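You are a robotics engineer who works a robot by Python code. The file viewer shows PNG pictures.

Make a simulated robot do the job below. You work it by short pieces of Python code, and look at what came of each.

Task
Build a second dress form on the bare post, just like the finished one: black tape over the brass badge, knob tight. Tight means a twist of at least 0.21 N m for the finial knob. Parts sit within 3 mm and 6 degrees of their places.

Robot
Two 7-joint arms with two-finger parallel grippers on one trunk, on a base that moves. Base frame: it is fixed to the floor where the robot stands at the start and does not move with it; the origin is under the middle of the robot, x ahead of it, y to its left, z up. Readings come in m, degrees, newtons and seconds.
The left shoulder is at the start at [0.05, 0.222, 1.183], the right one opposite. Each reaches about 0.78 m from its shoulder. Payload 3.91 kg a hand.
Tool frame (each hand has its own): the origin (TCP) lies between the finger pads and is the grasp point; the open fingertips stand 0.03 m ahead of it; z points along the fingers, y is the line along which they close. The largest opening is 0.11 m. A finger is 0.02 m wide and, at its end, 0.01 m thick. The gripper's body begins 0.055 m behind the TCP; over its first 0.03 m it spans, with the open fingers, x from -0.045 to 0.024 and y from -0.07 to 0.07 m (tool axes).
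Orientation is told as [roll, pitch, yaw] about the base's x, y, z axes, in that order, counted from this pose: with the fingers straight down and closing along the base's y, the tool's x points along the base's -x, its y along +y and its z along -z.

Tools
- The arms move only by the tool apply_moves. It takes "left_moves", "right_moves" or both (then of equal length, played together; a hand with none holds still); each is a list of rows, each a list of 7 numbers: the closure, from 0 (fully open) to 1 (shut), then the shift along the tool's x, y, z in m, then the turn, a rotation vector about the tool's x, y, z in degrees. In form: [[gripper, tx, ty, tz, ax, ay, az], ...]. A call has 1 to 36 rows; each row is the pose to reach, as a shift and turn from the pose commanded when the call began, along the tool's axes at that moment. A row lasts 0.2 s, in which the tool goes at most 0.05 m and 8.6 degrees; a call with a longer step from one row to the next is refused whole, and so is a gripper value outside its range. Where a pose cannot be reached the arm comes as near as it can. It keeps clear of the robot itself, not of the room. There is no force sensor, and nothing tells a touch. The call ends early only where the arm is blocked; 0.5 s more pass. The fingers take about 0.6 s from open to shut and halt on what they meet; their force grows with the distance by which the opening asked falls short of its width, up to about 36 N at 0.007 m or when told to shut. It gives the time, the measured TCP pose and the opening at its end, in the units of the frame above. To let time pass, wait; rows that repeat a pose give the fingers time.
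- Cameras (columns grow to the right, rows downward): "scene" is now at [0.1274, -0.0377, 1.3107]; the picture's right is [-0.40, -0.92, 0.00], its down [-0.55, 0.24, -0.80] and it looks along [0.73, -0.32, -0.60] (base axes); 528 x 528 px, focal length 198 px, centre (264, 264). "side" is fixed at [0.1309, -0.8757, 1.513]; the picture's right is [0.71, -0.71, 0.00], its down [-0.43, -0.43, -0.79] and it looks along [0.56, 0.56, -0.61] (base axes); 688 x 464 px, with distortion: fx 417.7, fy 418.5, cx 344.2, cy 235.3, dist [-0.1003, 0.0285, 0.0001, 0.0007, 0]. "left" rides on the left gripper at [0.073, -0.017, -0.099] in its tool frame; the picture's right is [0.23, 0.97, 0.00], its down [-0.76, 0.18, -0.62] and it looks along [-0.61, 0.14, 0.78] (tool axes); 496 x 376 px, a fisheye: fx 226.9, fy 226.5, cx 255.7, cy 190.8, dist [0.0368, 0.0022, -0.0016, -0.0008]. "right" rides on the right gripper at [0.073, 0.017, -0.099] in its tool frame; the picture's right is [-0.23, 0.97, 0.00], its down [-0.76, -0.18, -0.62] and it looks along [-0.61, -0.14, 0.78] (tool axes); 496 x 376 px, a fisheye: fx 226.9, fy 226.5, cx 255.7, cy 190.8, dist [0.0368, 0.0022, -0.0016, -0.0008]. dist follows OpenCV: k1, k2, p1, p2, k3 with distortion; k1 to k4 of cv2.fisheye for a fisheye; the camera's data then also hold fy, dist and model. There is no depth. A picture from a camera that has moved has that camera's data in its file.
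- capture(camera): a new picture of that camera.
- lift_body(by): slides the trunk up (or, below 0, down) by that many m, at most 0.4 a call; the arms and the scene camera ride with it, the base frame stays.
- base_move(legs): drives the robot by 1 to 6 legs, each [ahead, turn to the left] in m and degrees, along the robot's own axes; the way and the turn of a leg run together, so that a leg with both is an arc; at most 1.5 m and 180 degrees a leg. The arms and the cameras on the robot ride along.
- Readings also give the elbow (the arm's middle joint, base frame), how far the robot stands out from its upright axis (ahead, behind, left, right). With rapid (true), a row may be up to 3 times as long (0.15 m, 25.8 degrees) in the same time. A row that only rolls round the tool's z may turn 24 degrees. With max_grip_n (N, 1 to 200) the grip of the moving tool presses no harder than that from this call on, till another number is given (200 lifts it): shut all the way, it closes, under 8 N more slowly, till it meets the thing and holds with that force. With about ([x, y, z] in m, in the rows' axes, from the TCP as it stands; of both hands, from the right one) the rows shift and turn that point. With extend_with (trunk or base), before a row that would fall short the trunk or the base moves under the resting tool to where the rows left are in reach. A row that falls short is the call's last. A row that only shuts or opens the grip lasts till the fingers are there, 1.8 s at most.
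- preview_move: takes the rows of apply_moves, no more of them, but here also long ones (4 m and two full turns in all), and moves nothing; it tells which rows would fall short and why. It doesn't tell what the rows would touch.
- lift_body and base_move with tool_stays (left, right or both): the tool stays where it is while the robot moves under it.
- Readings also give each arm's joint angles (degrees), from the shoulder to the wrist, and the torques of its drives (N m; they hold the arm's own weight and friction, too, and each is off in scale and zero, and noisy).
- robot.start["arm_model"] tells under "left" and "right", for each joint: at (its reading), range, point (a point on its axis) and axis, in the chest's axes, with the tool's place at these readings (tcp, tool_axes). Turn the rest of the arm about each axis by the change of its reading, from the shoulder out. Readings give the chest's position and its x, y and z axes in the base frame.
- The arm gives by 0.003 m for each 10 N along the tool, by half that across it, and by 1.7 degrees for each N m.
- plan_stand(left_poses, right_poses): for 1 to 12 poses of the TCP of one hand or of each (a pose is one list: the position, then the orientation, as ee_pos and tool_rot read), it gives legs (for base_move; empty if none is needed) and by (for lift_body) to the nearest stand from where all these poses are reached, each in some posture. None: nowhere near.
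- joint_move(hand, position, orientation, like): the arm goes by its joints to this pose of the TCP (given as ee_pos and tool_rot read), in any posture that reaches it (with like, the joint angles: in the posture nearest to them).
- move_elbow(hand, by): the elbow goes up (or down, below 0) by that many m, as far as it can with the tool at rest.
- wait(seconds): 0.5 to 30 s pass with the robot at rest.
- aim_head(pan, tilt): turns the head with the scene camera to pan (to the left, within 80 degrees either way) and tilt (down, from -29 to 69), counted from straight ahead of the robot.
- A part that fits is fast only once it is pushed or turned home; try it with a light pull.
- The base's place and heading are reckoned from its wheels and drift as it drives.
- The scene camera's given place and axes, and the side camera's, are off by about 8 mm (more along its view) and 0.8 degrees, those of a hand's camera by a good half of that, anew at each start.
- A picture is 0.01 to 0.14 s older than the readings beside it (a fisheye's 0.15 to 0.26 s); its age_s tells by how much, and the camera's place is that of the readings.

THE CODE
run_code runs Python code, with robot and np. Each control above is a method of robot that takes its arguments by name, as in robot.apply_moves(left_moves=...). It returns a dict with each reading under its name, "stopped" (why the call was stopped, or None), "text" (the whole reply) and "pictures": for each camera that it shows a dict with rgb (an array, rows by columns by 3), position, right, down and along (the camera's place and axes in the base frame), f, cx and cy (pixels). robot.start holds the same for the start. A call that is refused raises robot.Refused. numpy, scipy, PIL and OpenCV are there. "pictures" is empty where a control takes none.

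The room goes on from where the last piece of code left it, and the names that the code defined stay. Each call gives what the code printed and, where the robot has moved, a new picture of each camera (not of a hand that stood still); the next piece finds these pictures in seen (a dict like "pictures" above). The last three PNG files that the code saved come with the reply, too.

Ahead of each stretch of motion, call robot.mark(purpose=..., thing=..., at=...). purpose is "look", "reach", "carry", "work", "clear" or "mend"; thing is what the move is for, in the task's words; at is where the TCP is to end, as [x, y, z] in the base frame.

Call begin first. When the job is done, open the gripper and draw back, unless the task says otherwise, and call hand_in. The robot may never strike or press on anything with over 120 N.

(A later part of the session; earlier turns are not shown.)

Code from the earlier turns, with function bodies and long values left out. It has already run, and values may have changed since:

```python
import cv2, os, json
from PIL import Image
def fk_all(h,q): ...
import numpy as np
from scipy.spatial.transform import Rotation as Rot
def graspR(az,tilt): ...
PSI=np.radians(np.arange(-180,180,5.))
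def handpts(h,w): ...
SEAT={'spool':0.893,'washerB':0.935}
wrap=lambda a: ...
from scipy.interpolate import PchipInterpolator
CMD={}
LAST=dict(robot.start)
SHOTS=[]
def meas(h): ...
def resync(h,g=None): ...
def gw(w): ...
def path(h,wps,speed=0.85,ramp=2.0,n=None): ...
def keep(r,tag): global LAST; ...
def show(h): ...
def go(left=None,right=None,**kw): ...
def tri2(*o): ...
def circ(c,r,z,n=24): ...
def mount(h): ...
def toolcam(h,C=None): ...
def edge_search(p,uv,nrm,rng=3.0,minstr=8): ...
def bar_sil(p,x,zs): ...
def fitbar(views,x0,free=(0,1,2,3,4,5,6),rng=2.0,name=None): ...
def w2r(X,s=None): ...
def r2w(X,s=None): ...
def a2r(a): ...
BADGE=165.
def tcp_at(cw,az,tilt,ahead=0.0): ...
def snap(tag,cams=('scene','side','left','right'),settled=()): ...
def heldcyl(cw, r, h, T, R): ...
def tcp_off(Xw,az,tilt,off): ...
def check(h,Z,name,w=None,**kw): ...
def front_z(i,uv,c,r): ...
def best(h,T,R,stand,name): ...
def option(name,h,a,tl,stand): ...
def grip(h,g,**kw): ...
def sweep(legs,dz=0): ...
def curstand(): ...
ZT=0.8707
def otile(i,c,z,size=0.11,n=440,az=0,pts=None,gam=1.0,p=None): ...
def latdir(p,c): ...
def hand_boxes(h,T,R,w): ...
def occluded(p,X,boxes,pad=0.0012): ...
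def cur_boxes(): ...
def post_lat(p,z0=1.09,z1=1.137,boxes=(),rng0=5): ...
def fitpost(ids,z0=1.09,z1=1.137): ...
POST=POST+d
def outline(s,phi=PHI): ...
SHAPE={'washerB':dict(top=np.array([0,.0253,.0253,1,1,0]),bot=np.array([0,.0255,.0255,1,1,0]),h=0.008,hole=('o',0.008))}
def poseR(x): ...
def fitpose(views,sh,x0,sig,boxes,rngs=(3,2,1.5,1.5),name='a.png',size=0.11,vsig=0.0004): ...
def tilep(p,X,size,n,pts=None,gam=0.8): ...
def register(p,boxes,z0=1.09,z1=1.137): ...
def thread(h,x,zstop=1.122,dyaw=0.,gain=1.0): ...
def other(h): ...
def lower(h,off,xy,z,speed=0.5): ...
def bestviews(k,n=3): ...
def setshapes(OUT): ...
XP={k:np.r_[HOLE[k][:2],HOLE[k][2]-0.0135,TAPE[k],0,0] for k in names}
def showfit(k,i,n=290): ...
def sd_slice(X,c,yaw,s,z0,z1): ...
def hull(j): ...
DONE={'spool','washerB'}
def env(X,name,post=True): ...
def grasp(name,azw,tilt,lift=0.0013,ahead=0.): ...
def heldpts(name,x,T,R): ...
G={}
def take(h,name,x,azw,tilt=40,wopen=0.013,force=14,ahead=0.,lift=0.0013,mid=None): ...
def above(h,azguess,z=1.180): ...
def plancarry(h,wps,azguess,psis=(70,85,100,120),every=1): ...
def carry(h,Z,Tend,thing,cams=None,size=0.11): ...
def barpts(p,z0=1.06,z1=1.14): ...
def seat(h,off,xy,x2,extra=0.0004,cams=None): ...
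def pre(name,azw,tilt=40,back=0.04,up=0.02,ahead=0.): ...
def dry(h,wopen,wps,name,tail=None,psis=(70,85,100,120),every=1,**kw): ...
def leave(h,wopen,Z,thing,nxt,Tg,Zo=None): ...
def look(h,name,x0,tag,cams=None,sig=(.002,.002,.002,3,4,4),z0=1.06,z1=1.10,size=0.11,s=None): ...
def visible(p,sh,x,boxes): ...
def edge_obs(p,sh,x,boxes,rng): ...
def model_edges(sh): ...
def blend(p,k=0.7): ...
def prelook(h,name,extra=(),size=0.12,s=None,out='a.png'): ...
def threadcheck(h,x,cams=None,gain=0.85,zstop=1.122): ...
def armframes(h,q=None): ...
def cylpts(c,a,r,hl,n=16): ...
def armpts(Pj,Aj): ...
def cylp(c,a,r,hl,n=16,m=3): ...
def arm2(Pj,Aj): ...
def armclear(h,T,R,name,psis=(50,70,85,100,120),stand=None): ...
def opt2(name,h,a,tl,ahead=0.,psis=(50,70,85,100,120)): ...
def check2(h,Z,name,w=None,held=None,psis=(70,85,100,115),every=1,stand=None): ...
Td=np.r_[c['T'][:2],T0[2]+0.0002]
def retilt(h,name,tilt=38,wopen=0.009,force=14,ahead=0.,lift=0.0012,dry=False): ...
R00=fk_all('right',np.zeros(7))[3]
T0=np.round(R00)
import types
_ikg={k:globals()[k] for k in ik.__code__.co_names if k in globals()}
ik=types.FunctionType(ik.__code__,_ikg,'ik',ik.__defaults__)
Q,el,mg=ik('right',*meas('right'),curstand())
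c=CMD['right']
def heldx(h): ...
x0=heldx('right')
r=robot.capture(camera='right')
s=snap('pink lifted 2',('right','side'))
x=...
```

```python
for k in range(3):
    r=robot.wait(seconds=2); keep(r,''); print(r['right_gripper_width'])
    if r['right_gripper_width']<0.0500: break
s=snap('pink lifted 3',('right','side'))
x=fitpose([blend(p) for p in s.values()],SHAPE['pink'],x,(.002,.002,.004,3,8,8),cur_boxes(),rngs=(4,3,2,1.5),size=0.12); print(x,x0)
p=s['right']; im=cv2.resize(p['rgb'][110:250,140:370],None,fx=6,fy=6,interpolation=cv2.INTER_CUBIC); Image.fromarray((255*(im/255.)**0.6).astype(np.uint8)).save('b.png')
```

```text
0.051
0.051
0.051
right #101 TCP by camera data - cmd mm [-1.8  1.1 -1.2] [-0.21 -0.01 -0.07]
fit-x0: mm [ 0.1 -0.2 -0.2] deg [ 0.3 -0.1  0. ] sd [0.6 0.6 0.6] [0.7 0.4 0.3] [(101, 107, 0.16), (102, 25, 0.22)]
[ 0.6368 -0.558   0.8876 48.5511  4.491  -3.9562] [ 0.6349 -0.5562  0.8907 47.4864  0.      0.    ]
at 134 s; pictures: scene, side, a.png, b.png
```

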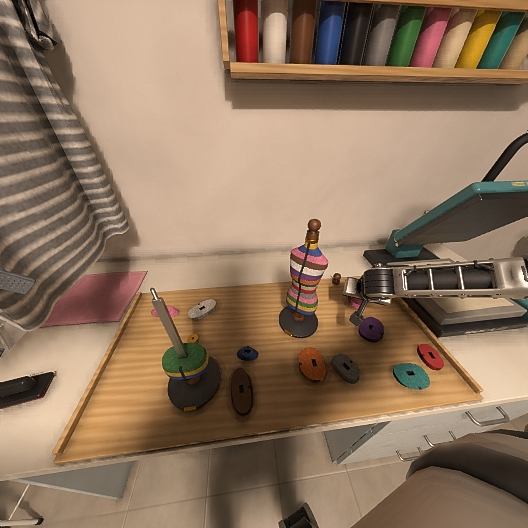

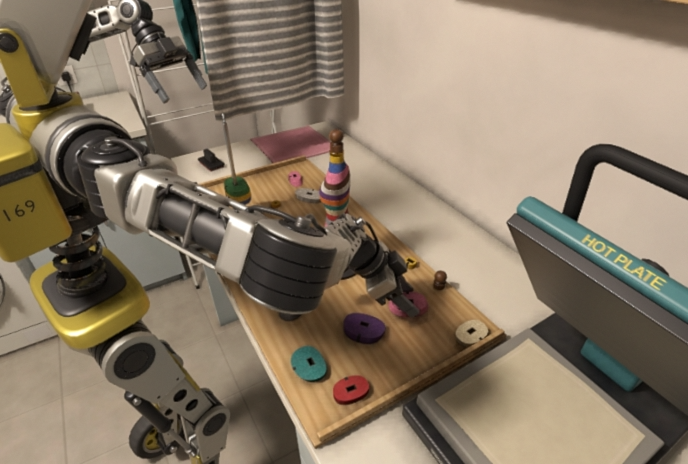

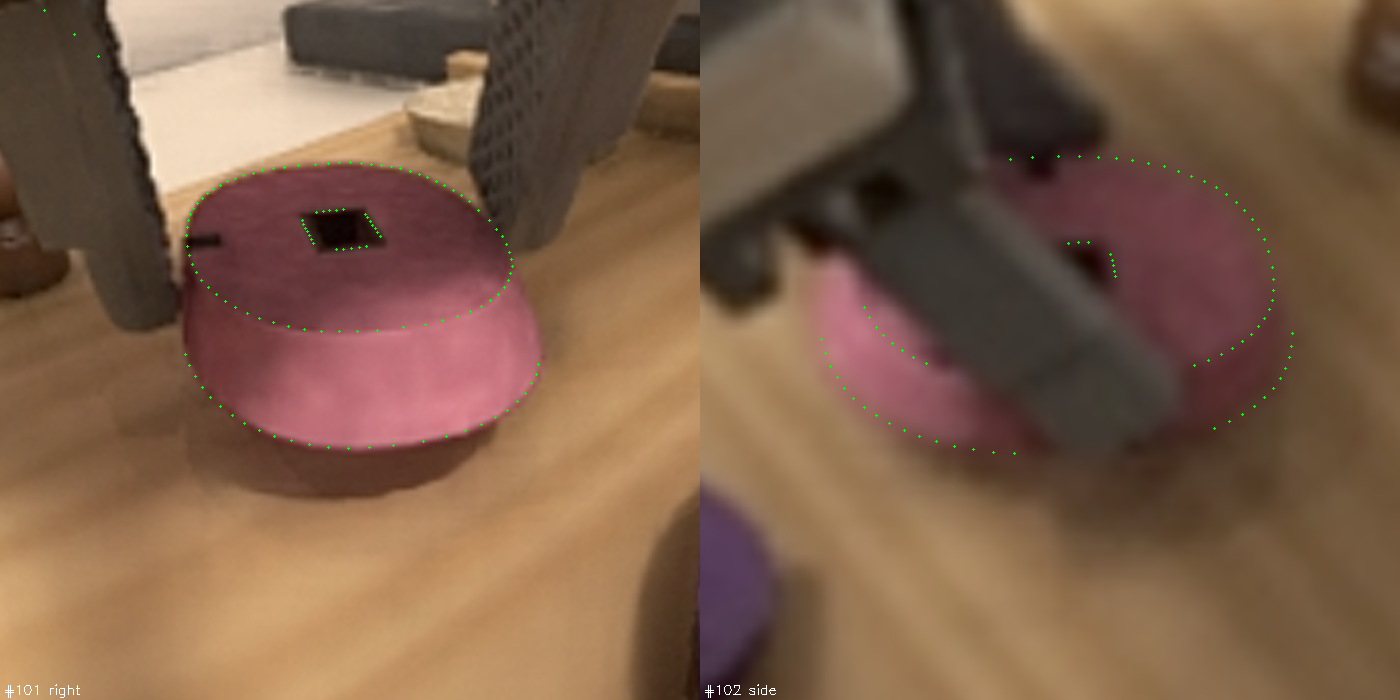

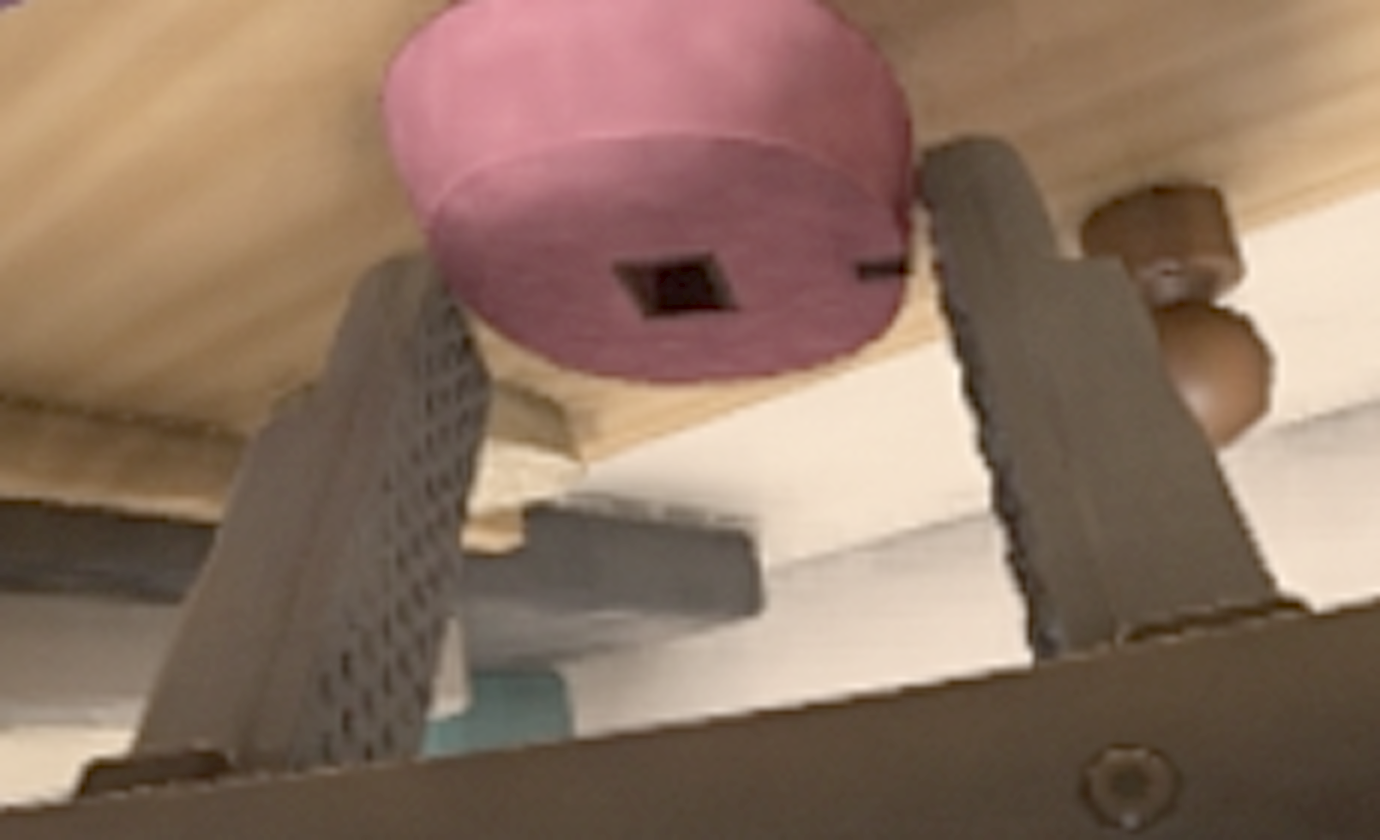

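```python
def HR(az,tilt,roll=0.):
    a=np.radians(az); return Rot.from_rotvec(np.radians(roll)*np.array([np.cos(a),np.sin(a),0])).as_matrix()@graspR(az,tilt)
for h in CMD: CMD[h].setdefault('roll',0.)
def Z7(Z):
    return np.array([np.r_[z,0.] if len(z)==6 else z for z in Z])
def path(h,wps,speed=0.85,ramp=2.0,n=None):
    c=CMD[h]; K=[np.r_[c['T'],c['az'],c['tilt'],c['g'],c.get('roll',0.)]]
    for wp in wps:
        p,a,t,g=wp[:4]; K.append(np.r_[p,a,t,K[-1][5] if g is None else g,wp[4] if len(wp)>4 else K[-1][6]])
    K=np.array(K)
    def ln(d): return np.maximum(np.linalg.norm(d[:,:3],axis=1)/0.05,np.linalg.norm(d[:,[3,4,6]],axis=1)/8.6)
    L=np.maximum(ln(np.diff(K,axis=0)),1e-3)
    s=np.r_[0,np.cumsum(L)]; f=PchipInterpolator(s,K) if len(K)>2 else (lambda u:K[0]+np.outer(u/s[-1],K[1]-K[0]))
    u=np.linspace(0,s[-1],600); l=np.r_[0,np.cumsum(np.maximum(ln(np.diff(f(u),axis=0)),1e-9))]
    if n is None: n=max(2,int(np.ceil(l[-1]/speed+ramp)))
    k=np.arange(n)+0.5; v=np.minimum(1,np.minimum(k,n-k)/max(ramp,1e-6)); v=np.cumsum(v)/v.sum()
    return f(np.interp(v*l[-1],l,u))
def torows(h,Z):
    c=CMD[h]; rows=[]; pv=np.zeros(3)
    for z in Z7(Z):
        rv=Rot.from_matrix(c['R'].T@HR(z[3],z[4],z[6])).as_rotvec(); a=np.linalg.norm(rv)
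        if a>1e-6:
            alt=rv*(1-2*np.pi/a)
            if np.linalg.norm(alt-pv)<np.linalg.norm(rv-pv): rv=alt
        pv=rv
        rows.append([float(np.clip(z[5],0,1))]+[float(x) for x in c['R'].T@(z[:3]-c['T'])]+[float(x) for x in np.degrees(rv)])
    return rows
def go(left=None,right=None,**kw):
    Zs={h:Z7(Z) for h,Z in (('left',left),('right',right)) if Z is not None}
    n=max(len(Z) for Z in Zs.values())
    for h in Zs: Zs[h]=np.vstack([Zs[h]]+[Zs[h][-1:]]*(n-len(Zs[h])))
    for i in range(0,n,36):
        r=robot.apply_moves(**{h+'_moves':torows(h,Z[i:i+36]) for h,Z in Zs.items()},**kw); keep(r,'')
        for h,Z in Zs.items():
            z=Z[i:i+36][-1]; CMD[h]=dict(T=z[:3].copy(),R=HR(z[3],z[4],z[6]),az=z[3],tilt=z[4],g=z[5],roll=z[6])
        if r['stopped']:
            print('STOPPED',r['text'])
            for h in Zs: show(h); resync(h)
            raise RuntimeError('stopped')
    for h in Zs: show(h)
    return r
def here(h,g=None):
    c=CMD[h]; return np.r_[c['T'],c['az'],c['tilt'],c['g'] if g is None else g,c.get('roll',0.)]
def grip(h,g,**kw): return go(**{h:[here(h,g)]},**kw)
def prev(left=None,right=None):
    kw={h:Z7(Z) for h,Z in (('left',left),('right',right)) if Z is not None}
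    n=max(len(Z) for Z in kw.values())
    for h in kw: kw[h]=np.vstack([kw[h]]+[kw[h][-1:]]*(n-len(kw[h])))
    idx=np.unique(np.linspace(0,n-1,min(n,36)).round().astype(int))
    r=robot.preview_move(**{h+'_moves':torows(h,Z[idx]) for h,Z in kw.items()}); print(n,'rows:',r['text'])
def check2(h,Z,name,w=None,held=None,psis=(70,85,100,115),every=1,stand=None):
    stand=stand or curstand(); Z=Z7(Z).copy()
    if w is not None: Z[Z[:,5]>gw(w),5]=gw(w)
    idx=[np.argmin(abs(np.degrees(PSI)-p)) for p in psis]
    for j,z in enumerate(Z):
        if j%every and j!=len(Z)-1: continue
        R=HR(z[3],z[4],z[6]); X=np.vstack(handpts(h,0.11*(1-z[5])))@R.T+z[:3]
        d={k:v.min() for k,v in env(r2w(X),name).items()}; ks=sorted(d,key=d.get)[:2]; s='%2d %s %4d %2d '%(j,z[:3].round(3),z[3],z[4])+' '.join('%s %d'%(k,d[k]*1000) for k in ks)+' tab %d'%((X[:,2].min()-ZT)*1000)
        if held is not None:
            Y=held@R.T+z[:3]; d={k:v.min() for k,v in env(r2w(Y),name).items()}; k=min(d,key=d.get); s+=' held:%s %d'%(k,d[k]*1000)
        r=ik(h,z[:3],R,stand)
        if r is None: s+=' UNREACH'
        else:
            Q,el,mg=r; c=[]
            for i in idx:
                Pj,Aj,_,_=armframes(h,Q[0,i]); e=env(r2w(np.vstack(list(arm2(Pj,Aj).values()))),name); c.append(min(e[k].min() for k in ('post','ref','hot','towel','stack')))
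            s+=' | q4 %d q6 %d q7 %d mg %s arm %s'%(Q[0,0,3],Q[0,idx[2],5],Q[0,idx[2],6],mg[0,idx].round().astype(int),(np.array(c)*1000).round().astype(int))
        print(s)
check=check2
def tcp_off(Xw,az,tilt,off,roll=0.): return w2r(Xw)-HR(az,tilt,roll)@off
def above(h,azguess,z=1.180):
    g=G[h]; az=azguess+wrap(BADGE-g['dyaw']-azguess); return tcp_off([*POST,z],az,g['tilt'],g['off'],g.get('roll',0.)),az
def plancarry(h,wps,azguess,psis=(70,85,100,115),every=1,speed=0.85):
    g=G[h]; Ta,az=above(h,azguess); ro=g.get('roll',0.)
    Z=path(h,list(wps)+[(Ta,az,g['tilt'],1,ro)],ramp=3,speed=speed)
    Zd=[np.r_[above(h,azguess,z)[0],az,g['tilt'],1,ro] for z in np.linspace(1.13,SEAT[g['name']]+0.001,4)]
    check2(h,Z,g['name'],held=g['held'],w=g['w'],psis=psis,every=every); check2(h,Zd,g['name'],w=g['w'],psis=psis); prev(**{h:np.vstack([Z,Zd])}); return Z,Zd[-1][:3]
def thread(h,x,zstop=1.122,dyaw=0.,gain=1.0,level=0.):
    """x: fitted pose of the held part. Lower it over the stud and the shoulder, lined up (level: share of its lean that is taken out)."""
    c=CMD[h]; off=c['R'].T@(w2r(x[:3])-c['T']); az=c['az']+dyaw; xy=x[:2]+gain*(POST-x[:2]); a=np.radians(c['az'])
    ro=c['roll']-level*(x[4]*np.cos(a)+x[5]*np.sin(a)); tl=c['tilt']+level*(-x[4]*np.sin(a)+x[5]*np.cos(a))
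    T1=tcp_off([*xy,1.160],az,tl,off,ro); T2=tcp_off([*xy,zstop],az,tl,off,ro)
    go(**{h:path(h,[(T1,az,tl,1,ro),(T2,az,tl,1,ro)],speed=0.22,ramp=1.5)}); return off,xy
def threadcheck(h,x,cams=None,gain=0.85,zstop=1.122,level=0.):
    off,xy=thread(h,x,zstop,dyaw=0.6*(BADGE-x[3]),gain=gain,level=level); name=G[h]['name']
    x2=look(h,name,np.r_[POST,zstop,BADGE,0,0],'in',cams); return off,xy,x2
def lower(h,off,xy,z,speed=0.5):
    c=CMD[h]; T=tcp_off([*xy,z],c['az'],c['tilt'],off,c['roll']); return go(**{h:path(h,[(T,c['az'],c['tilt'],1)],speed=speed,ramp=3)})
# sign check of the tilt term: more tilt = turn about the left axis by
print(np.degrees(Rot.from_matrix(graspR(0,39)@graspR(0,38).T).as_rotvec()))
c=CMD['right']; xh=x.copy(); xh[:2]=0.5*(x[:2]+x0[:2]+[0.0005,0.0005])
G['right'].update(off=c['R'].T@(w2r(xh[:3])-c['T']),dyaw=48.0-c['az'],roll=-6.,w=0.051,held=heldpts('pink',xh,c['T'],c['R']))
Z,Tend=plancarry('right',[((0.60,-0.535,0.965),-15,38,1,-2),((0.545,-0.46,1.02),40,38,1,-5),((0.52,-0.33,1.09),72,38,1,-6),((0.55,-0.17,1.195),75,38,1,-6)],75,speed=0.75)
```

```text
[ 0. -1.  0.]
 0 [ 0.627 -0.549  0.923]  -40 38 purple 47 knob 64 tab 22 held:purple 29 | q4 113 q6 -63 q7 91 mg [31 31 31  0] arm [80 89 91 88]
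 1 [ 0.624 -0.548  0.929]  -37 38 purple 49 knob 68 tab 28 held:purple 27 | q4 114 q6 -61 q7 87 mg [29 29 29 -9] arm [86 94 98 95]
 2 [ 0.618 -0.546  0.938]  -32 38 purple 53 knob 77 tab 37 held:purple 27 | q4 117 q6 -58 q7 81 mg [ 27  27  27 -32] arm [ 97 104 110 106]
 3 [ 0.612 -0.542  0.949]  -26 38 purple 57 ref 86 tab 47 held:purple 32 | q4 119 q6 -54 q7 74 mg [24 24 13 -7] arm [109 116 123 121]
 4 [ 0.605 -0.538  0.958]  -19 38 purple 60 ref 91 tab 56 held:purple 39 | q4 121 q6 -51 q7 66 mg [ 22  22  -4 -94] arm [121 128 136 135]
 5 [ 0.599 -0.534  0.967]  -13 38 purple 64 ref 96 tab 65 held:purple 47 | q4 123 q6 -47 q7 57 mg [ 21  19 -12 -81] arm [133 139 146 149]
 6 [ 0.592 -0.529  0.974]   -7 38 purple 68 ref 99 tab 71 held:purple 54 | q4 124 q6 -43 q7 47 mg [ 20  14 -17 -73] arm [144 148 156 160]
 7 [ 0.585 -0.523  0.98 ]    0 38 purple 71 ref 99 tab 77 held:purple 60 | q4 125 q6 -40 q7 36 mg [ 19  10 -20 -68] arm [153 157 160 159]
 8 [ 0.579 -0.516  0.986]    5 38 purple 75 ref 97 tab 83 held:purple 66 | q4 125 q6 -38 q7 25 mg [ 18   7 -22 -65] arm [161 161 160 158]
 9 [ 0.572 -0.508  0.991]   11 38 purple 79 ref 90 tab 88 held:purple 71 | q4 126 q6 -36 q7 14 mg [ 18   4 -24 -63] arm [160 161 161 158]
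10 [ 0.566 -0.499  0.996]   18 38 purple 84 ref 85 tab 93 held:purple 77 | q4 126 q6 -36 q7 2 mg [ 17   2 -26 -62] arm [159 161 162 161]
11 [ 0.559 -0.49   1.002]   24 38 ref 82 purple 90 tab 98 held:ref 77 | q4 127 q6 -36 q7 -8 mg [ 17   1 -27 -62] arm [158 160 161 163]
12 [ 0.553 -0.478  1.008]   30 38 ref 80 purple 97 tab 105 held:ref 68 | q4 127 q6 -37 q7 -19 mg [ 16   0 -29 -63] arm [158 159 160 160]
13 [ 0.548 -0.466  1.016]   37 38 ref 80 purple 106 tab 112 held:ref 59 | q4 128 q6 -38 q7 -28 mg [ 16  -2 -30 -64] arm [160 160 160 159]
14 [ 0.542 -0.452  1.025]   43 38 ref 82 gray 112 tab 121 held:ref 52 | q4 129 q6 -40 q7 -36 mg [ 15  -3 -33 -66] arm [162 162 162 160]
15 [ 0.537 -0.435  1.034]   49 38 ref 74 gray 117 tab 130 held:ref 47 | q4 130 q6 -42 q7 -42 mg [ 14  -4 -35 -68] arm [167 167 167 165]
16 [ 0.532 -0.416  1.044]   56 38 ref 60 gray 127 tab 140 held:ref 44 | q4 132 q6 -44 q7 -46 mg [ 12  -5 -39 -72] arm [176 175 175 173]
17 [ 0.527 -0.392  1.056]   62 38 ref 44 gray 139 tab 152 held:ref 45 | q4 133 q6 -46 q7 -49 mg [ 10  -5 -43 -76] arm [179 179 179 176]
18 [ 0.522 -0.362  1.072]   68 38 ref 38 orange 154 tab 168 held:ref 48 | q4 136 q6 -47 q7 -49 mg [  7  -6 -51 -83] arm [166 168 170 170]
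19 [ 0.52 -0.33  1.09]   72 38 ref 45 orange 172 tab 185 held:ref 55 | q4 139 q6 -47 q7 -44 mg [  4  -5 -64 -91] arm [150 152 155 159]
20 [ 0.522 -0.3    1.111]   73 38 ref 55 orange 193 tab 206 held:ref 65 | q4 141 q6 -46 q7 -36 mg [   3   -4  -84 -100] arm [135 136 138 142]
21 [ 0.527 -0.271  1.133]   73 38 ref 67 post 199 tab 229 held:ref 79 | q4 141 q6 -47 q7 -27 mg [   2    2 -109 -109] arm [130 131 132 133]
22 [ 0.533 -0.242  1.156]   74 38 ref 70 post 170 tab 251 held:ref 99 | q4 140 q6 -48 q7 -19 mg [  4   4   0 -19] arm [134 134 134 134]
23 [ 0.54  -0.212  1.176]   74 38 ref 84 post 141 tab 272 held:post 112 | q4 138 q6 -49 q7 -11 mg [ 6  6  6 -3] arm [142 143 143 143]
24 [ 0.548 -0.18   1.192]   74 38 ref 108 post 111 tab 287 held:post 80 | q4 135 q6 -51 q7 -3 mg [9 9 9 9] arm [133 143 155 155]
25 [ 0.556 -0.145  1.201]   75 38 post 79 ref 136 tab 297 held:post 48 | q4 131 q6 -53 q7 3 mg [12 12 12 12] arm [114 145 153 170]
26 [ 0.565 -0.11   1.209]   75 38 post 51 ref 155 tab 304 held:post 15 | q4 127 q6 -55 q7 9 mg [17 17 17 17] arm [ 91 132 165 185]
27 [ 0.573 -0.081  1.213]   75 38 post 35 ref 166 tab 308 held:post 18 | q4 122 q6 -56 q7 12 mg [21 21 21 21] arm [ 70 119 161 190]
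28 [ 0.578 -0.063  1.214]   75 38 post 27 ref 174 tab 309 held:post 27 | q4 120 q6 -57 q7 14 mg [24 24 24 24] arm [ 58 109 157 191]
29 [ 0.579 -0.057  1.214]   75 38 post 26 ref 177 tab 309 held:post 27 | q4 119 q6 -57 q7 14 mg [25 25 25 25] arm [ 55 104 156 191]
 0 [ 0.579 -0.057  1.164]   75 38 post 19 stack 148 tab 259 | q4 123 q6 -53 q7 18 mg [21 21 21 21] arm [ 43  80 123 159]
 1 [ 0.579 -0.057  1.115]   75 38 post 18 stack 99 tab 210 | q4 125 q6 -49 q7 22 mg [19 19 19 19] arm [ 48  56  92 128]
 2 [ 0.579 -0.057  1.065]   75 38 post 4 stack 50 tab 161 | q4 125 q6 -45 q7 25 mg [18 18 18 18] arm [37 50 63 98]
 3 [ 0.579 -0.057  1.016]   75 38 stack 1 post 4 tab 112 | q4 124 q6 -42 q7 29 mg [20 20 20 20] arm [40 46 45 70]
34 rows: every row is in reach
at 134 s; pictures: scene, side
```

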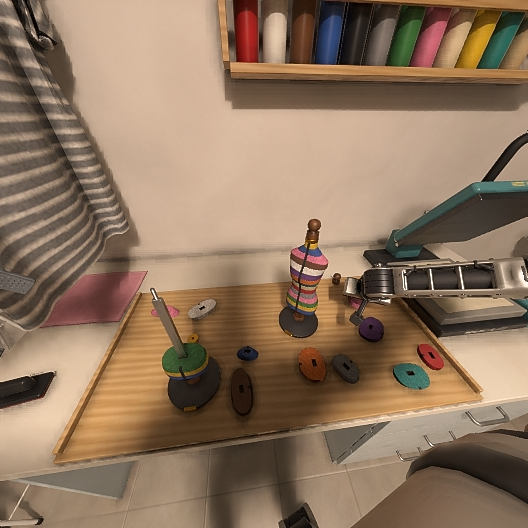

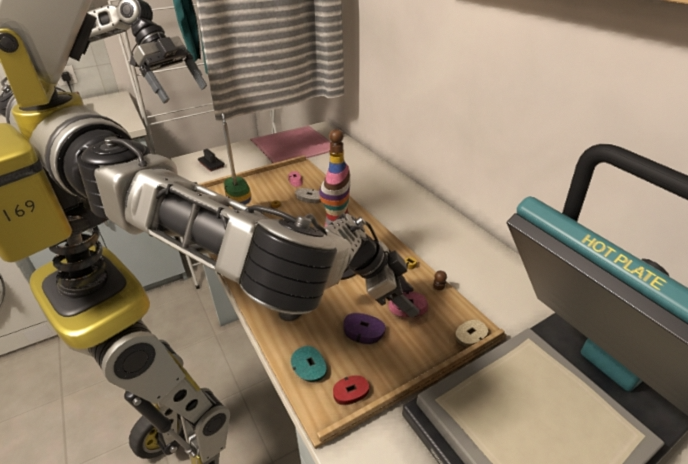

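```python
x=carry('right',Z,Tend,'pink hip slice'); print(x)
```

```text
right at [ 0.5787 -0.0564  1.2134] az,tilt [74.6 38.4] err mm [-0.7  1.  -0.4] rot [ 0.27  0.11 -0.35] w 0.0509 q [107.0, 33.7, -80.1, 119.3, 96.1, -64.2, 16.6] elbow [0.5189, -0.4494, 1.3077] chest [0.2082, -0.0872, 1.2291]
right #103 TCP by camera data - cmd mm [-0.6  1.5  0.4] [ 0.23  0.07 -0.29]
left #105 TCP by camera data - cmd mm [0.5 0.6 1.1] [-0.02 -0.13 -0.33]
  #103 right post off by 1.8 mm (dir 154), width +0.1
  #104 scene post off by -0.4 mm (dir 106), width +0.6
  #105 left post off by -2.0 mm (dir 13), width +1.8
fit-x0: mm [ 1.  -0.9  0.5] deg [ 0.5 -0.2  0.6] sd [0.3 0.3 0.4] [0.7 0.2 0.4] [(103, 106, 0.23), (104, 45, 0.16), (105, 61, 0.41)]
[  0.584   -0.0478   1.1805 165.4802  -0.1593   0.5946]
at 141 s; pictures: scene, right, side, a.png
```

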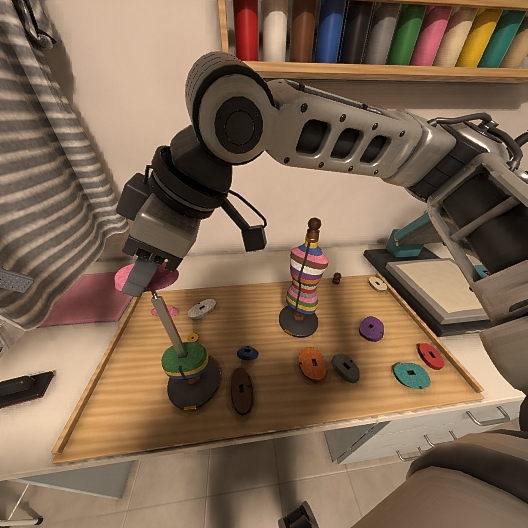

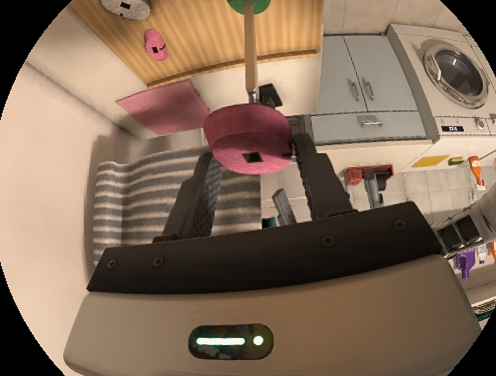

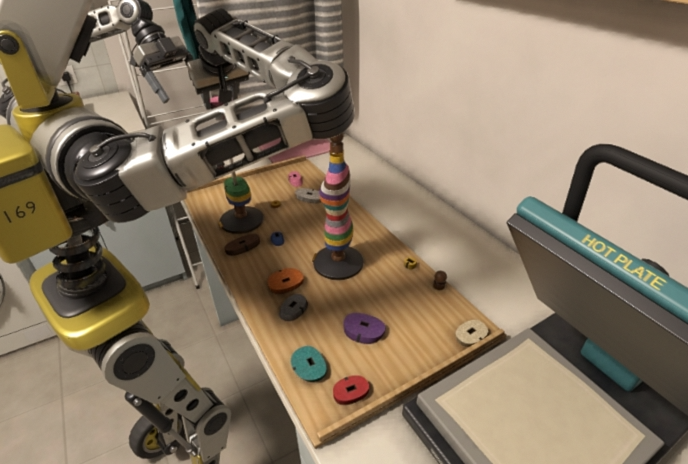

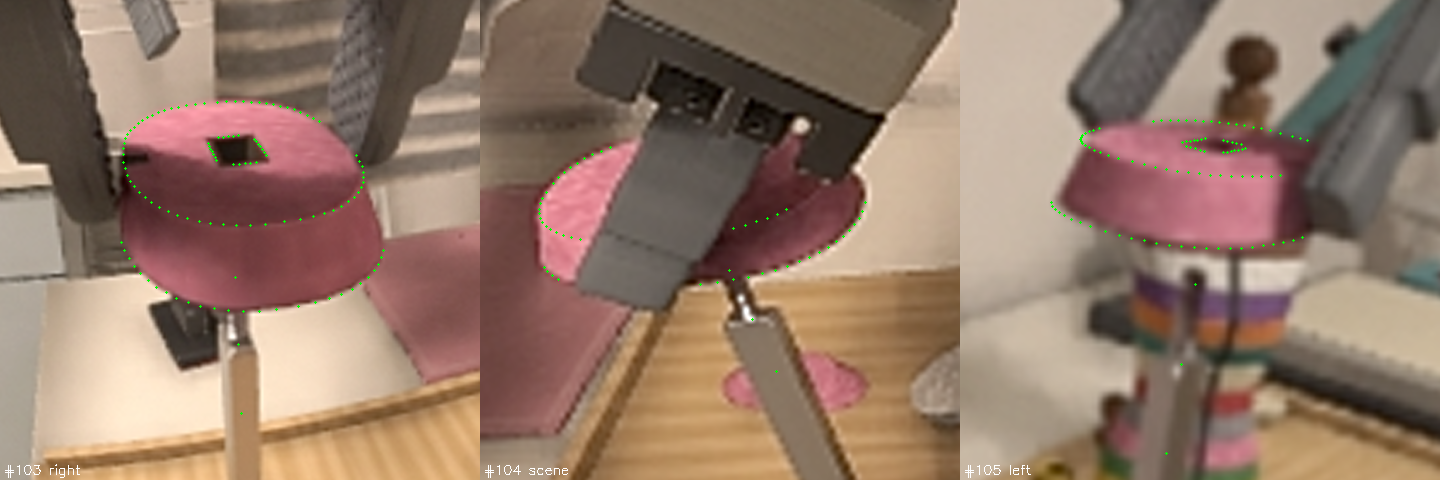

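```python
off,xy,x2=threadcheck('right',x,gain=0.8); print(x2)
```

```text
right at [ 0.5768 -0.0568  1.1559] az,tilt [74.8 38.4] err mm [-1.7 -0.1  0.6] rot [0.3  0.26 0.06] w 0.0509 q [101.0, 35.0, -85.9, 124.3, 85.5, -58.8, 20.0] elbow [0.5253, -0.4544, 1.2831] chest [0.209, -0.0881, 1.2331]
right #106 TCP by camera data - cmd mm [-1.1 -0.3 -0. ] [0.28 0.12 0.05]
left #108 TCP by camera data - cmd mm [0.3 0.7 1.2] [-0.04 -0.13 -0.31]
  #106 right post off by 1.7 mm (dir 154), width +0.3
  #107 scene post off by -0.4 mm (dir 106), width +0.7
  #108 left post off by -1.5 mm (dir 13), width +1.1
fit-x0: mm [-0.3 -1.2  1.2] deg [-1.1  0.   0.8] sd [0.2 0.3 0.4] [0.6 0.2 0.4] [(106, 96, 0.3), (107, 30, 0.22), (108, 80, 0.26)]
[  0.5826  -0.0481   1.1232 163.9489   0.0099   0.7703]
at 142 s; pictures: scene, right, side, a.png
```

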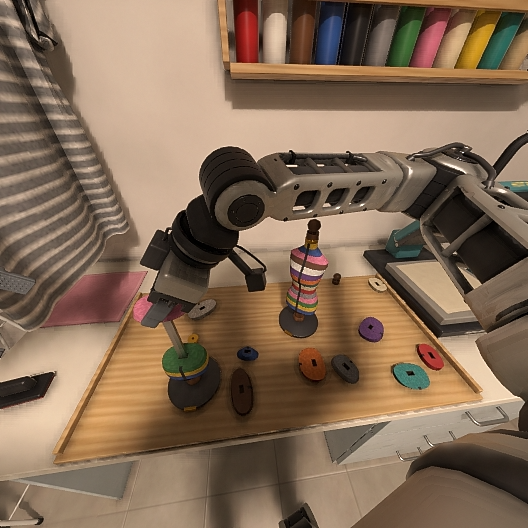

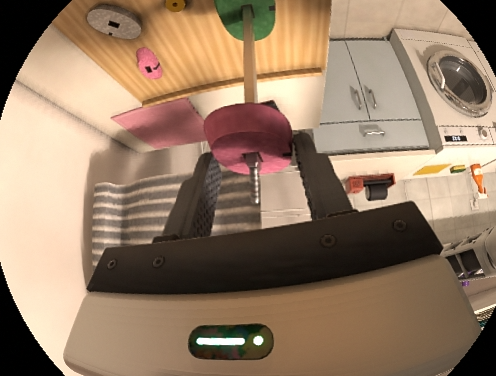

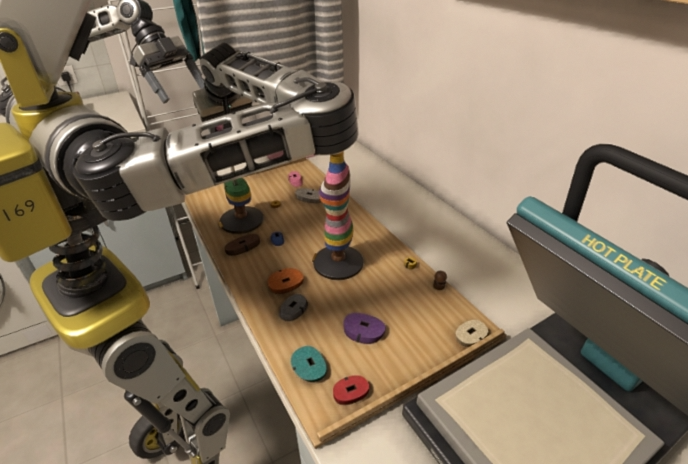

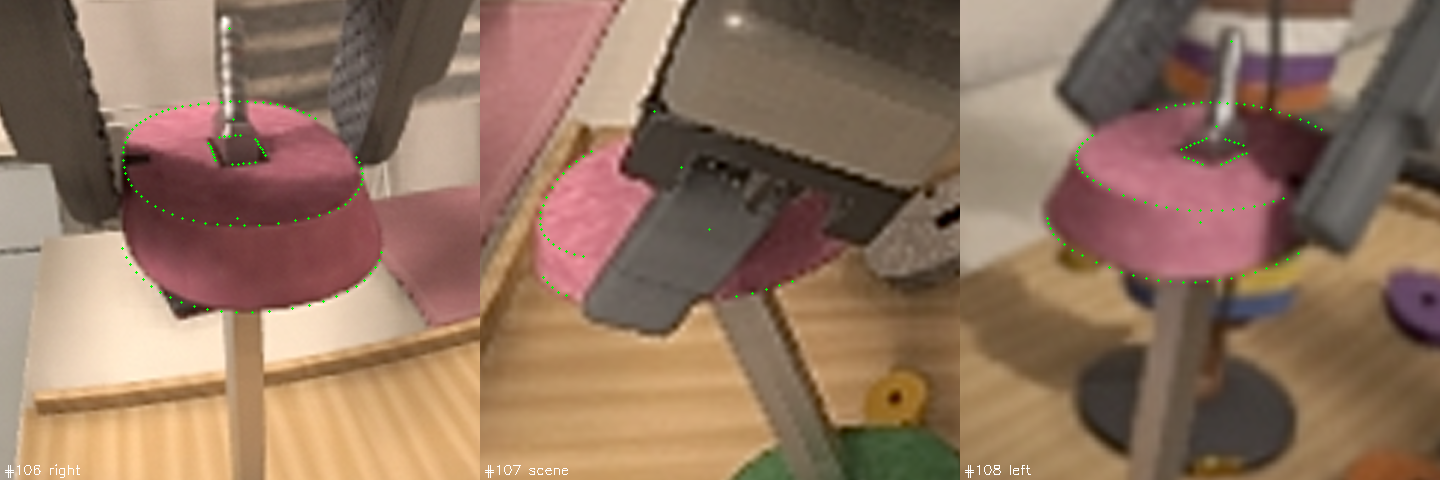

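```python
x3=seat('right',off,xy,x2,extra=0.0); print(x3)
```

```text
right at [ 0.5772 -0.0571  1.016 ] az,tilt [74.8 38.5] err mm [-1.4 -0.9  1.4] rot [0.35 0.01 0.08] w 0.0509 q [83.5, 34.6, -98.3, 124.3, 58.0, -49.2, 24.8] elbow [0.5244, -0.4511, 1.2023] chest [0.2087, -0.0888, 1.2342]
right #109 TCP by camera data - cmd mm [ 0.4 -0.2  0.9] [ 0.26 -0.04  0.15]
fit-x0: mm [0.  1.2 0.2] deg [0.6 0.4 0.1] sd [0.6 0.6 0.6] [0.8 0.3 0.5] [(109, 100, 0.21), (110, 34, 0.39)]
[  0.583   -0.0457   0.9815 165.5564   0.4099   0.0912]
at 144 s; pictures: scene, right, side, a.png
```

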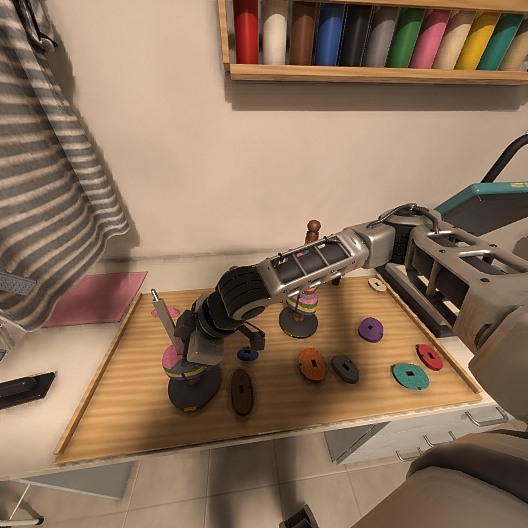

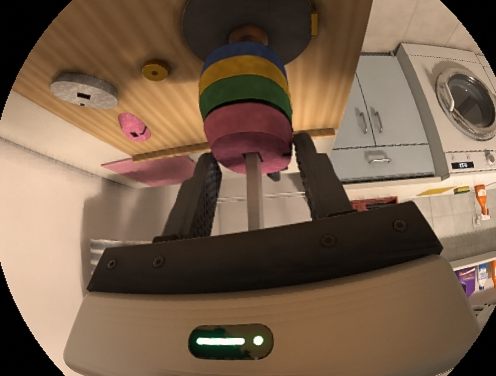

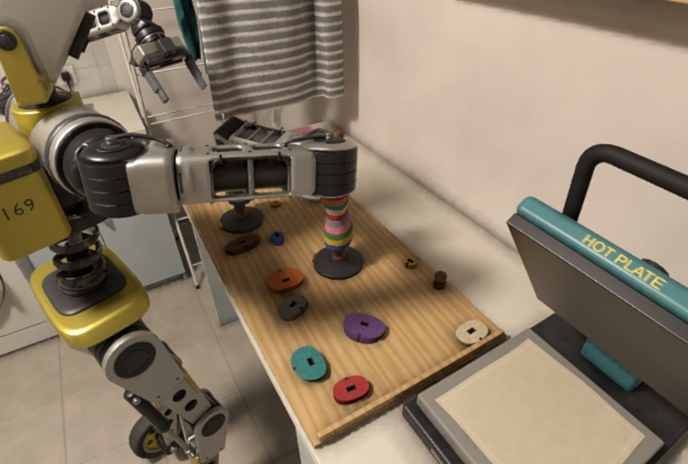

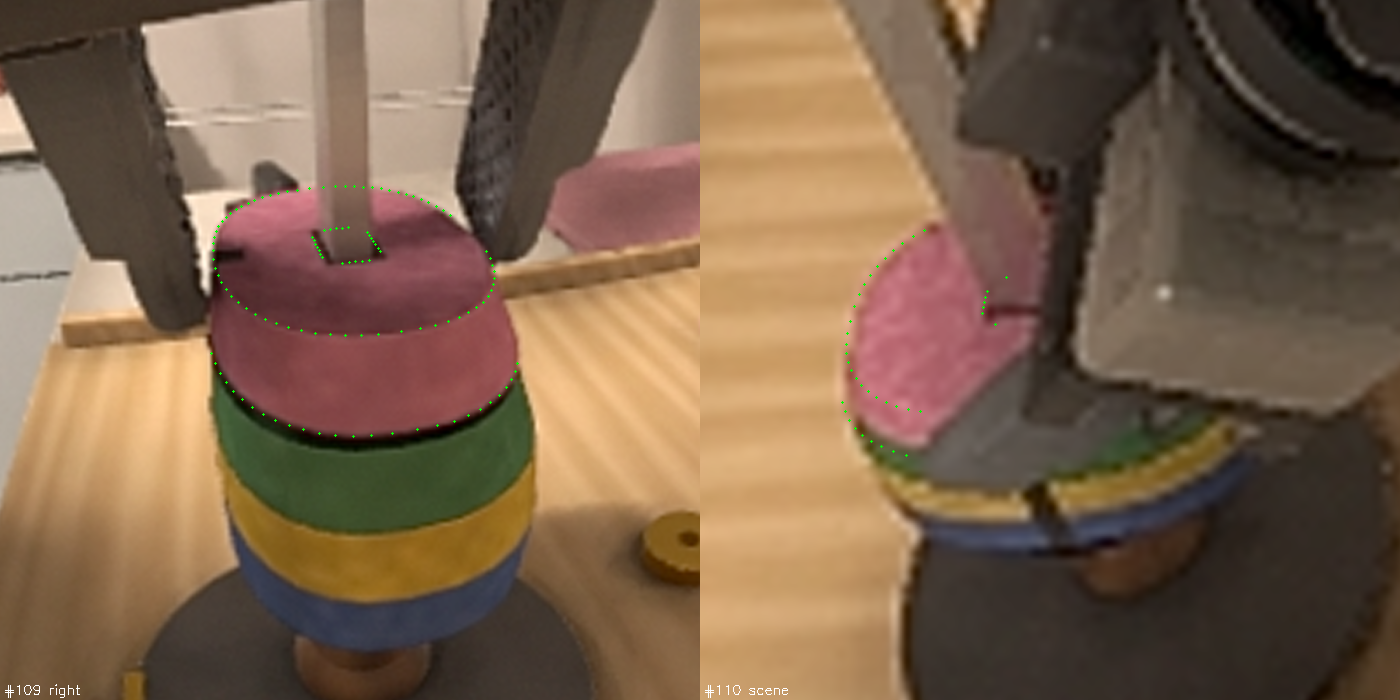

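```python
DONE.add('pink')
def dry(h,wopen,wps,name,tail=None,psis=(70,85,100,115),every=1,**kw):
    g0=CMD[h]['g']; CMD[h]['g']=gw(wopen) if wopen else g0; Z=path(h,wps,ramp=2.5,**kw); CMD[h]['g']=g0
    Za=Z if tail is None else np.vstack([Z,Z7(tail)]); check2(h,Za,name,psis=psis,every=every); prev(**{h:Za}); return Z
c=CMD['right']; azg=a2r(XP['gray'][3]+270); Tg,w,u0=grasp('gray',XP['gray'][3]+270,0); g=gw(w+0.016); print(Tg,w,azg)
Z=dry('right',0.067,[(c['T']-0.035*c['R'][:,2]+[0,-0.008,0],c['az'],36,gw(0.067),-4),((0.535,-0.185,1.05),105,20,g,0),((0.50,-0.30,1.01),155,7,g,0),(Tg+[0,0,0.055],azg,0,g,0)],'gray',tail=[np.r_[Tg,azg,0,g]],speed=0.9)
for a in (150,140,130):
    sv=XP['gray'].copy(); XP['gray']=np.r_[sv[0]-0.005,sv[1]-0.012,ZT,a+90,0,0]; opt2('gray','right',a,38,psis=(70,85,100,115)); XP['gray']=sv
```

```text
[ 0.4807 -0.3859  0.902 ] 0.04685446327649359 193.429410824314
 0 [ 0.577 -0.062  1.021]   74 37 stack 4 post 9 tab 116 | q4 124 q6 -43 q7 29 mg [19 19 19 19] arm [42 50 47 73]
 1 [ 0.572 -0.08   1.04 ]   74 36 stack 17 post 25 tab 136 | q4 127 q6 -44 q7 25 mg [16 16 16 16] arm [46 60 58 81]
 2 [ 0.559 -0.116  1.046]   78 31 stack 34 post 47 tab 143 | q4 129 q6 -47 q7 11 mg [14 14 14 14] arm [58 69 68 81]
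 3 [ 0.552 -0.137  1.048]   85 28 stack 43 post 63 tab 145 | q4 129 q6 -50 q7 -1 mg [15 15 15 15] arm [61 70 70 79]
 4 [ 0.546 -0.154  1.049]   92 25 stack 54 post 77 tab 146 | q4 128 q6 -55 q7 -13 mg [15 15 15 15] arm [63 70 70 78]
 5 [ 0.54 -0.17  1.05]   99 22 stack 64 ref 69 tab 147 | q4 128 q6 -59 q7 -22 mg [16 16 16 16] arm [64 68 70 78]
 6 [ 0.534 -0.188  1.05 ]  106 19 ref 58 stack 78 tab 147 | q4 128 q6 -63 q7 -31 mg [16 16 16 16] arm [67 69 71 77]
 7 [ 0.528 -0.207  1.048]  113 17 ref 45 stack 93 tab 145 | q4 129 q6 -67 q7 -40 mg [15 15 15 15] arm [68 70 72 77]
 8 [ 0.522 -0.224  1.044]  120 15 ref 34 stack 108 tab 141 | q4 130 q6 -69 q7 -48 mg [14 14 14 14] arm [69 71 73 75]
 9 [ 0.517 -0.241  1.038]  127 13 ref 24 stack 123 tab 135 | q4 131 q6 -72 q7 -56 mg [13 13 13 13] arm [70 71 72 74]
10 [ 0.512 -0.257  1.031]  135 11 ref 16 orange 115 tab 128 | q4 132 q6 -74 q7 -64 mg [12 12 12 12] arm [71 71 72 74]
11 [ 0.507 -0.273  1.023]  142  9 ref 10 orange 107 tab 121 | q4 133 q6 -75 q7 -71 mg [10 10 10 10] arm [74 74 74 75]
12 [ 0.503 -0.289  1.015]  150  8 ref 5 orange 99 tab 113 | q4 135 q6 -76 q7 -80 mg [9 9 9 8] arm [77 77 77 77]
13 [ 0.499 -0.306  1.007]  157  6 ref 2 orange 92 tab 105 | q4 136 q6 -77 q7 -88 mg [7 7 7 4] arm [79 79 79 79]
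14 [ 0.494 -0.323  0.999]  165  4 ref -3 orange 83 tab 97 | q4 137 q6 -77 q7 -97 mg [6 6 6 0] arm [79 80 81 81]
15 [ 0.49  -0.339  0.989]  172  3 ref -1 orange 74 tab 87 | q4 138 q6 -77 q7 -107 mg [ 5  5  5 -6] arm [79 79 80 80]
16 [ 0.487 -0.356  0.978]  179  2 ref 1 orange 63 tab 77 | q4 139 q6 -76 q7 -117 mg [  5   5   5 -12] arm [78 79 79 79]
17 [ 0.483 -0.373  0.967]  187  0 ref 7 orange 52 tab 65 | q4 139 q6 -75 q7 -128 mg [  5   5   5 -20] arm [80 80 80 80]
18 [ 0.481 -0.383  0.959]  191  0 ref 11 orange 46 tab 58 | q4 139 q6 -74 q7 -135 mg [  5   5   5 -26] arm [83 82 82 82]
19 [ 0.481 -0.386  0.957]  193  0 ref 12 orange 44 tab 56 | q4 138 q6 -74 q7 -137 mg [  5   5   5 -28] arm [85 83 83 83]
20 [ 0.481 -0.386  0.902]  193  0 orange 12 ref 22 tab 1 | q4 133 q6 -70 q7 -136 mg [10 10 10 -6] arm [82 79 77 76]
21 rows: every row is in reach
===== gray right 150 > 75 tilt 38 w 0.0469
pick [ 0.485 -0.403  0.902] hand [('orange', 21), ('ref', 30), ('purple', 42)]
  psi70 mg4 wrist/ref 43 q=[7, 58, -19, 102, 88, -110, -123]
  psi85 mg16 wrist/ref 43 q=[19, 68, -39, 102, 97, -98, -123]
  psi100 mg28 wrist/ref 43 q=[50, 74, -78, 102, 106, -87, -125]
  psi115 mg21 wrist/ref 43 q=[89, 72, -125, 102, 116, -76, -130]
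above [ 0.582 -0.057  1.211] hand [('post', 25), ('ref', 173), ('stack', 185)]
  psi70 mg27 fore/ref 53 q=[86, 28, -59, 117, 90, -81, 15]
  psi85 mg27 fore/ref 103 q=[99, 33, -74, 117, 98, -68, 15]
  psi100 mg27 fore/ref 147 q=[114, 35, -91, 117, 107, -55, 11]
  psi115 mg27 fore/ref 179 q=[129, 33, -107, 117, 119, -43, 5]
seat [ 0.582 -0.057  1.026] hand [('stack', 1), ('post', 4), ('pbase', 54)]
  psi70 mg22 fore/ref 35 q=[63, 34, -73, 121, 65, -65, 10]
  psi85 mg22 fore/ref 45 q=[78, 36, -90, 121, 69, -53, 16]
  psi100 mg22 fore/ref 40 q=[94, 34, -106, 121, 71, -40, 22]
  psi115 mg22 fore/ref 62 q=[107, 29, -121, 121, 72, -27, 30]
===== gray right 140 > 75 tilt 38 w 0.0469
pick [ 0.484 -0.405  0.902] hand [('orange', 20), ('purple', 38), ('ref', 43)]
  psi70 mg8 wrist/ref 64 q=[0, 58, -11, 103, 90, -107, -117]
  psi85 mg20 wrist/ref 64 q=[9, 69, -29, 103, 99, -95, -117]
  psi100 mg31 wrist/ref 64 q=[39, 77, -67, 103, 108, -83, -120]
  psi115 mg21 wrist/ref 64 q=[89, 76, -125, 103, 118, -72, -125]
above [ 0.582 -0.057  1.211] hand [('post', 25), ('ref', 173), ('stack', 185)]
  psi70 mg27 fore/ref 53 q=[86, 28, -59, 117, 90, -81, 15]
  psi85 mg27 fore/ref 103 q=[99, 33, -74, 117, 98, -68, 15]
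  psi100 mg27 fore/ref 147 q=[114, 35, -91, 117, 107, -55, 11]
  psi115 mg27 fore/ref 179 q=[129, 33, -107, 117, 119, -43, 5]
seat [ 0.582 -0.057  1.026] hand [('stack', 1), ('post', 4), ('pbase', 54)]
  psi70 mg22 fore/ref 35 q=[63, 34, -73, 121, 65, -65, 10]
  psi85 mg22 fore/ref 45 q=[78, 36, -90, 121, 69, -53, 16]
  psi100 mg22 fore/ref 40 q=[94, 34, -106, 121, 71, -40, 22]
  psi115 mg22 fore/ref 62 q=[107, 29, -121, 121, 72, -27, 30]
===== gray right 130 > 75 tilt 38 w 0.0469
pick [ 0.482 -0.406  0.902] hand [('orange', 20), ('purple', 36), ('teal', 50)]
  psi70 mg12 wrist/ref 85 q=[-7, 58, -4, 104, 91, -103, -110]
  psi85 mg24 wrist/ref 85 q=[-2, 69, -18, 104, 100, -91, -112]
  psi100 mg35 wrist/ref 85 q=[22, 79, -50, 104, 110, -79, -115]
  psi115 mg21 wrist/ref 85 q=[89, 80, -126, 104, 120, -68, -120]
above [ 0.582 -0.057  1.211] hand [('post', 25), ('ref', 173), ('stack', 185)]
  psi70 mg27 fore/ref 53 q=[86, 28, -59, 117, 90, -81, 15]
  psi85 mg27 fore/ref 103 q=[99, 33, -74, 117, 98, -68, 15]
  psi100 mg27 fore/ref 147 q=[114, 35, -91, 117, 107, -55, 11]
  psi115 mg27 fore/ref 179 q=[129, 33, -107, 117, 119, -43, 5]
seat [ 0.582 -0.057  1.026] hand [('stack', 1), ('post', 4), ('pbase', 54)]
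  psi70 mg22 fore/ref 35 q=[63, 34, -73, 121, 65, -65, 10]
  psi85 mg22 fore/ref 45 q=[78, 36, -90, 121, 69, -53, 16]
  psi100 mg22 fore/ref 40 q=[94, 34, -106, 121, 71, -40, 22]
  psi115 mg22 fore/ref 62 q=[107, 29, -121, 121, 72, -27, 30]
at 144 s; pictures: scene, side
```

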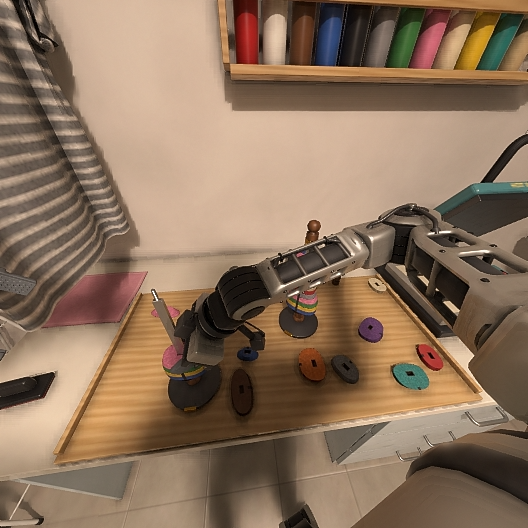

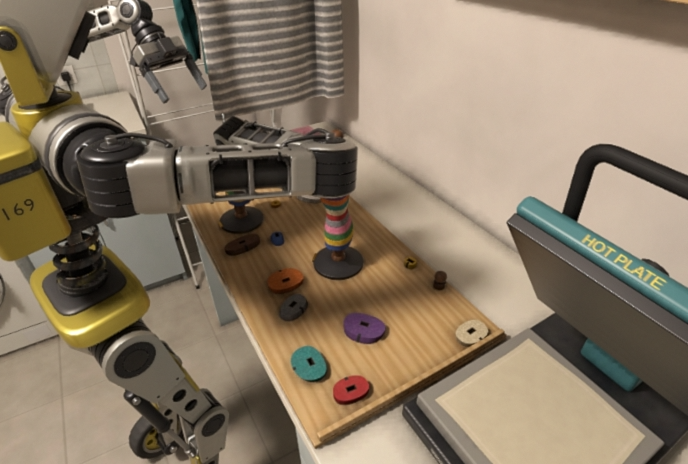

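```python
Z=dry('right',0.067,[(c['T']-0.035*c['R'][:,2]+[0,-0.008,0],c['az'],36,gw(0.067),-4),((0.53,-0.19,1.035),84,20,g,0),((0.49,-0.315,0.985),108,6,g,0),((0.478,-0.378,0.96),150,1,g,0),(Tg+[0,0,0.04],azg,0,g,0)],'gray',tail=[np.r_[Tg,azg,0,g]],speed=0.9)
```

```text
0 [ 0.577 -0.061  1.022]   74 37 stack 5 post 8 tab 117 | q4 124 q6 -43 q7 29 mg [19 19 19 19] arm [42 50 47 74]
 1 [ 0.572 -0.079  1.041]   74 36 stack 17 post 24 tab 136 | q4 127 q6 -44 q7 25 mg [16 16 16 16] arm [46 59 57 81]
 2 [ 0.557 -0.12   1.041]   76 31 stack 33 post 52 tab 137 | q4 130 q6 -48 q7 15 mg [13 13 13 13] arm [61 72 70 82]
 3 [ 0.542 -0.158  1.038]   80 24 stack 59 post 89 tab 135 | q4 132 q6 -54 q7 5 mg [11 11 11 11] arm [71 81 80 86]
 4 [ 0.527 -0.198  1.034]   84 19 ref 83 stack 97 tab 131 | q4 135 q6 -60 q7 -4 mg [9 9 9 9] arm [82 89 88 90]
 5 [ 0.514 -0.238  1.022]   90 14 ref 64 orange 115 tab 119 | q4 137 q6 -64 q7 -14 mg [7 7 7 7] arm [92 91 91 92]
 6 [ 0.502 -0.274  1.005]   97 10 ref 53 orange 90 tab 103 | q4 138 q6 -68 q7 -24 mg [5 5 5 5] arm [92 93 93 93]
 7 [ 0.493 -0.303  0.99 ]  104  7 ref 50 orange 75 tab 88 | q4 139 q6 -70 q7 -35 mg [ 4  4  4 -1] arm [88 88 88 88]
 8 [ 0.488 -0.324  0.982]  111  5 ref 50 orange 66 tab 80 | q4 139 q6 -72 q7 -45 mg [ 4  4  4 -6] arm [84 84 84 85]
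 9 [ 0.485 -0.34   0.976]  119  3 ref 53 orange 61 tab 74 | q4 139 q6 -73 q7 -55 mg [  4   4   4 -10] arm [81 82 83 83]
10 [ 0.482 -0.354  0.971]  126  2 orange 56 ref 57 tab 70 | q4 139 q6 -74 q7 -65 mg [  4   4   4 -15] arm [81 81 82 82]
11 [ 0.48  -0.365  0.967]  134  2 orange 52 ref 62 tab 66 | q4 139 q6 -74 q7 -74 mg [  4   4   4 -19] arm [82 82 82 82]
12 [ 0.479 -0.373  0.964]  141  1 orange 49 ref 68 tab 62 | q4 139 q6 -74 q7 -83 mg [  4   4   4 -23] arm [83 83 83 83]
13 [ 0.478 -0.378  0.96 ]  149  1 orange 46 ref 74 tab 59 | q4 139 q6 -74 q7 -91 mg [  5   5   5 -25] arm [84 83 83 84]
14 [ 0.478 -0.38   0.957]  156  0 orange 42 ref 69 tab 55 | q4 139 q6 -74 q7 -99 mg [  5   5   5 -25] arm [84 83 83 83]
15 [ 0.478 -0.382  0.953]  164  0 orange 39 ref 57 tab 52 | q4 138 q6 -74 q7 -107 mg [  5   5   5 -25] arm [84 83 83 83]
16 [ 0.478 -0.384  0.95 ]  172  0 orange 36 ref 43 tab 49 | q4 138 q6 -74 q7 -115 mg [  5   5   5 -25] arm [84 83 82 83]
17 [ 0.479 -0.385  0.947]  179  0 ref 30 orange 33 tab 46 | q4 138 q6 -73 q7 -123 mg [  6   6   6 -25] arm [84 82 82 82]
18 [ 0.48  -0.386  0.944]  187  0 ref 20 orange 31 tab 43 | q4 137 q6 -73 q7 -131 mg [  6   6   6 -24] arm [83 82 81 81]
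19 [ 0.48  -0.386  0.942]  191  0 ref 16 orange 31 tab 41 | q4 137 q6 -73 q7 -135 mg [  6   6   6 -23] arm [83 81 80 81]
20 [ 0.481 -0.386  0.942]  193  0 ref 15 orange 30 tab 41 | q4 137 q6 -73 q7 -137 mg [  6   6   6 -23] arm [82 81 80 80]
21 [ 0.481 -0.386  0.902]  193  0 orange 12 ref 22 tab 1 | q4 133 q6 -70 q7 -136 mg [10 10 10 -6] arm [82 79 77 76]
22 rows: every row is in reach
at 144 s; pictures: scene, side
```

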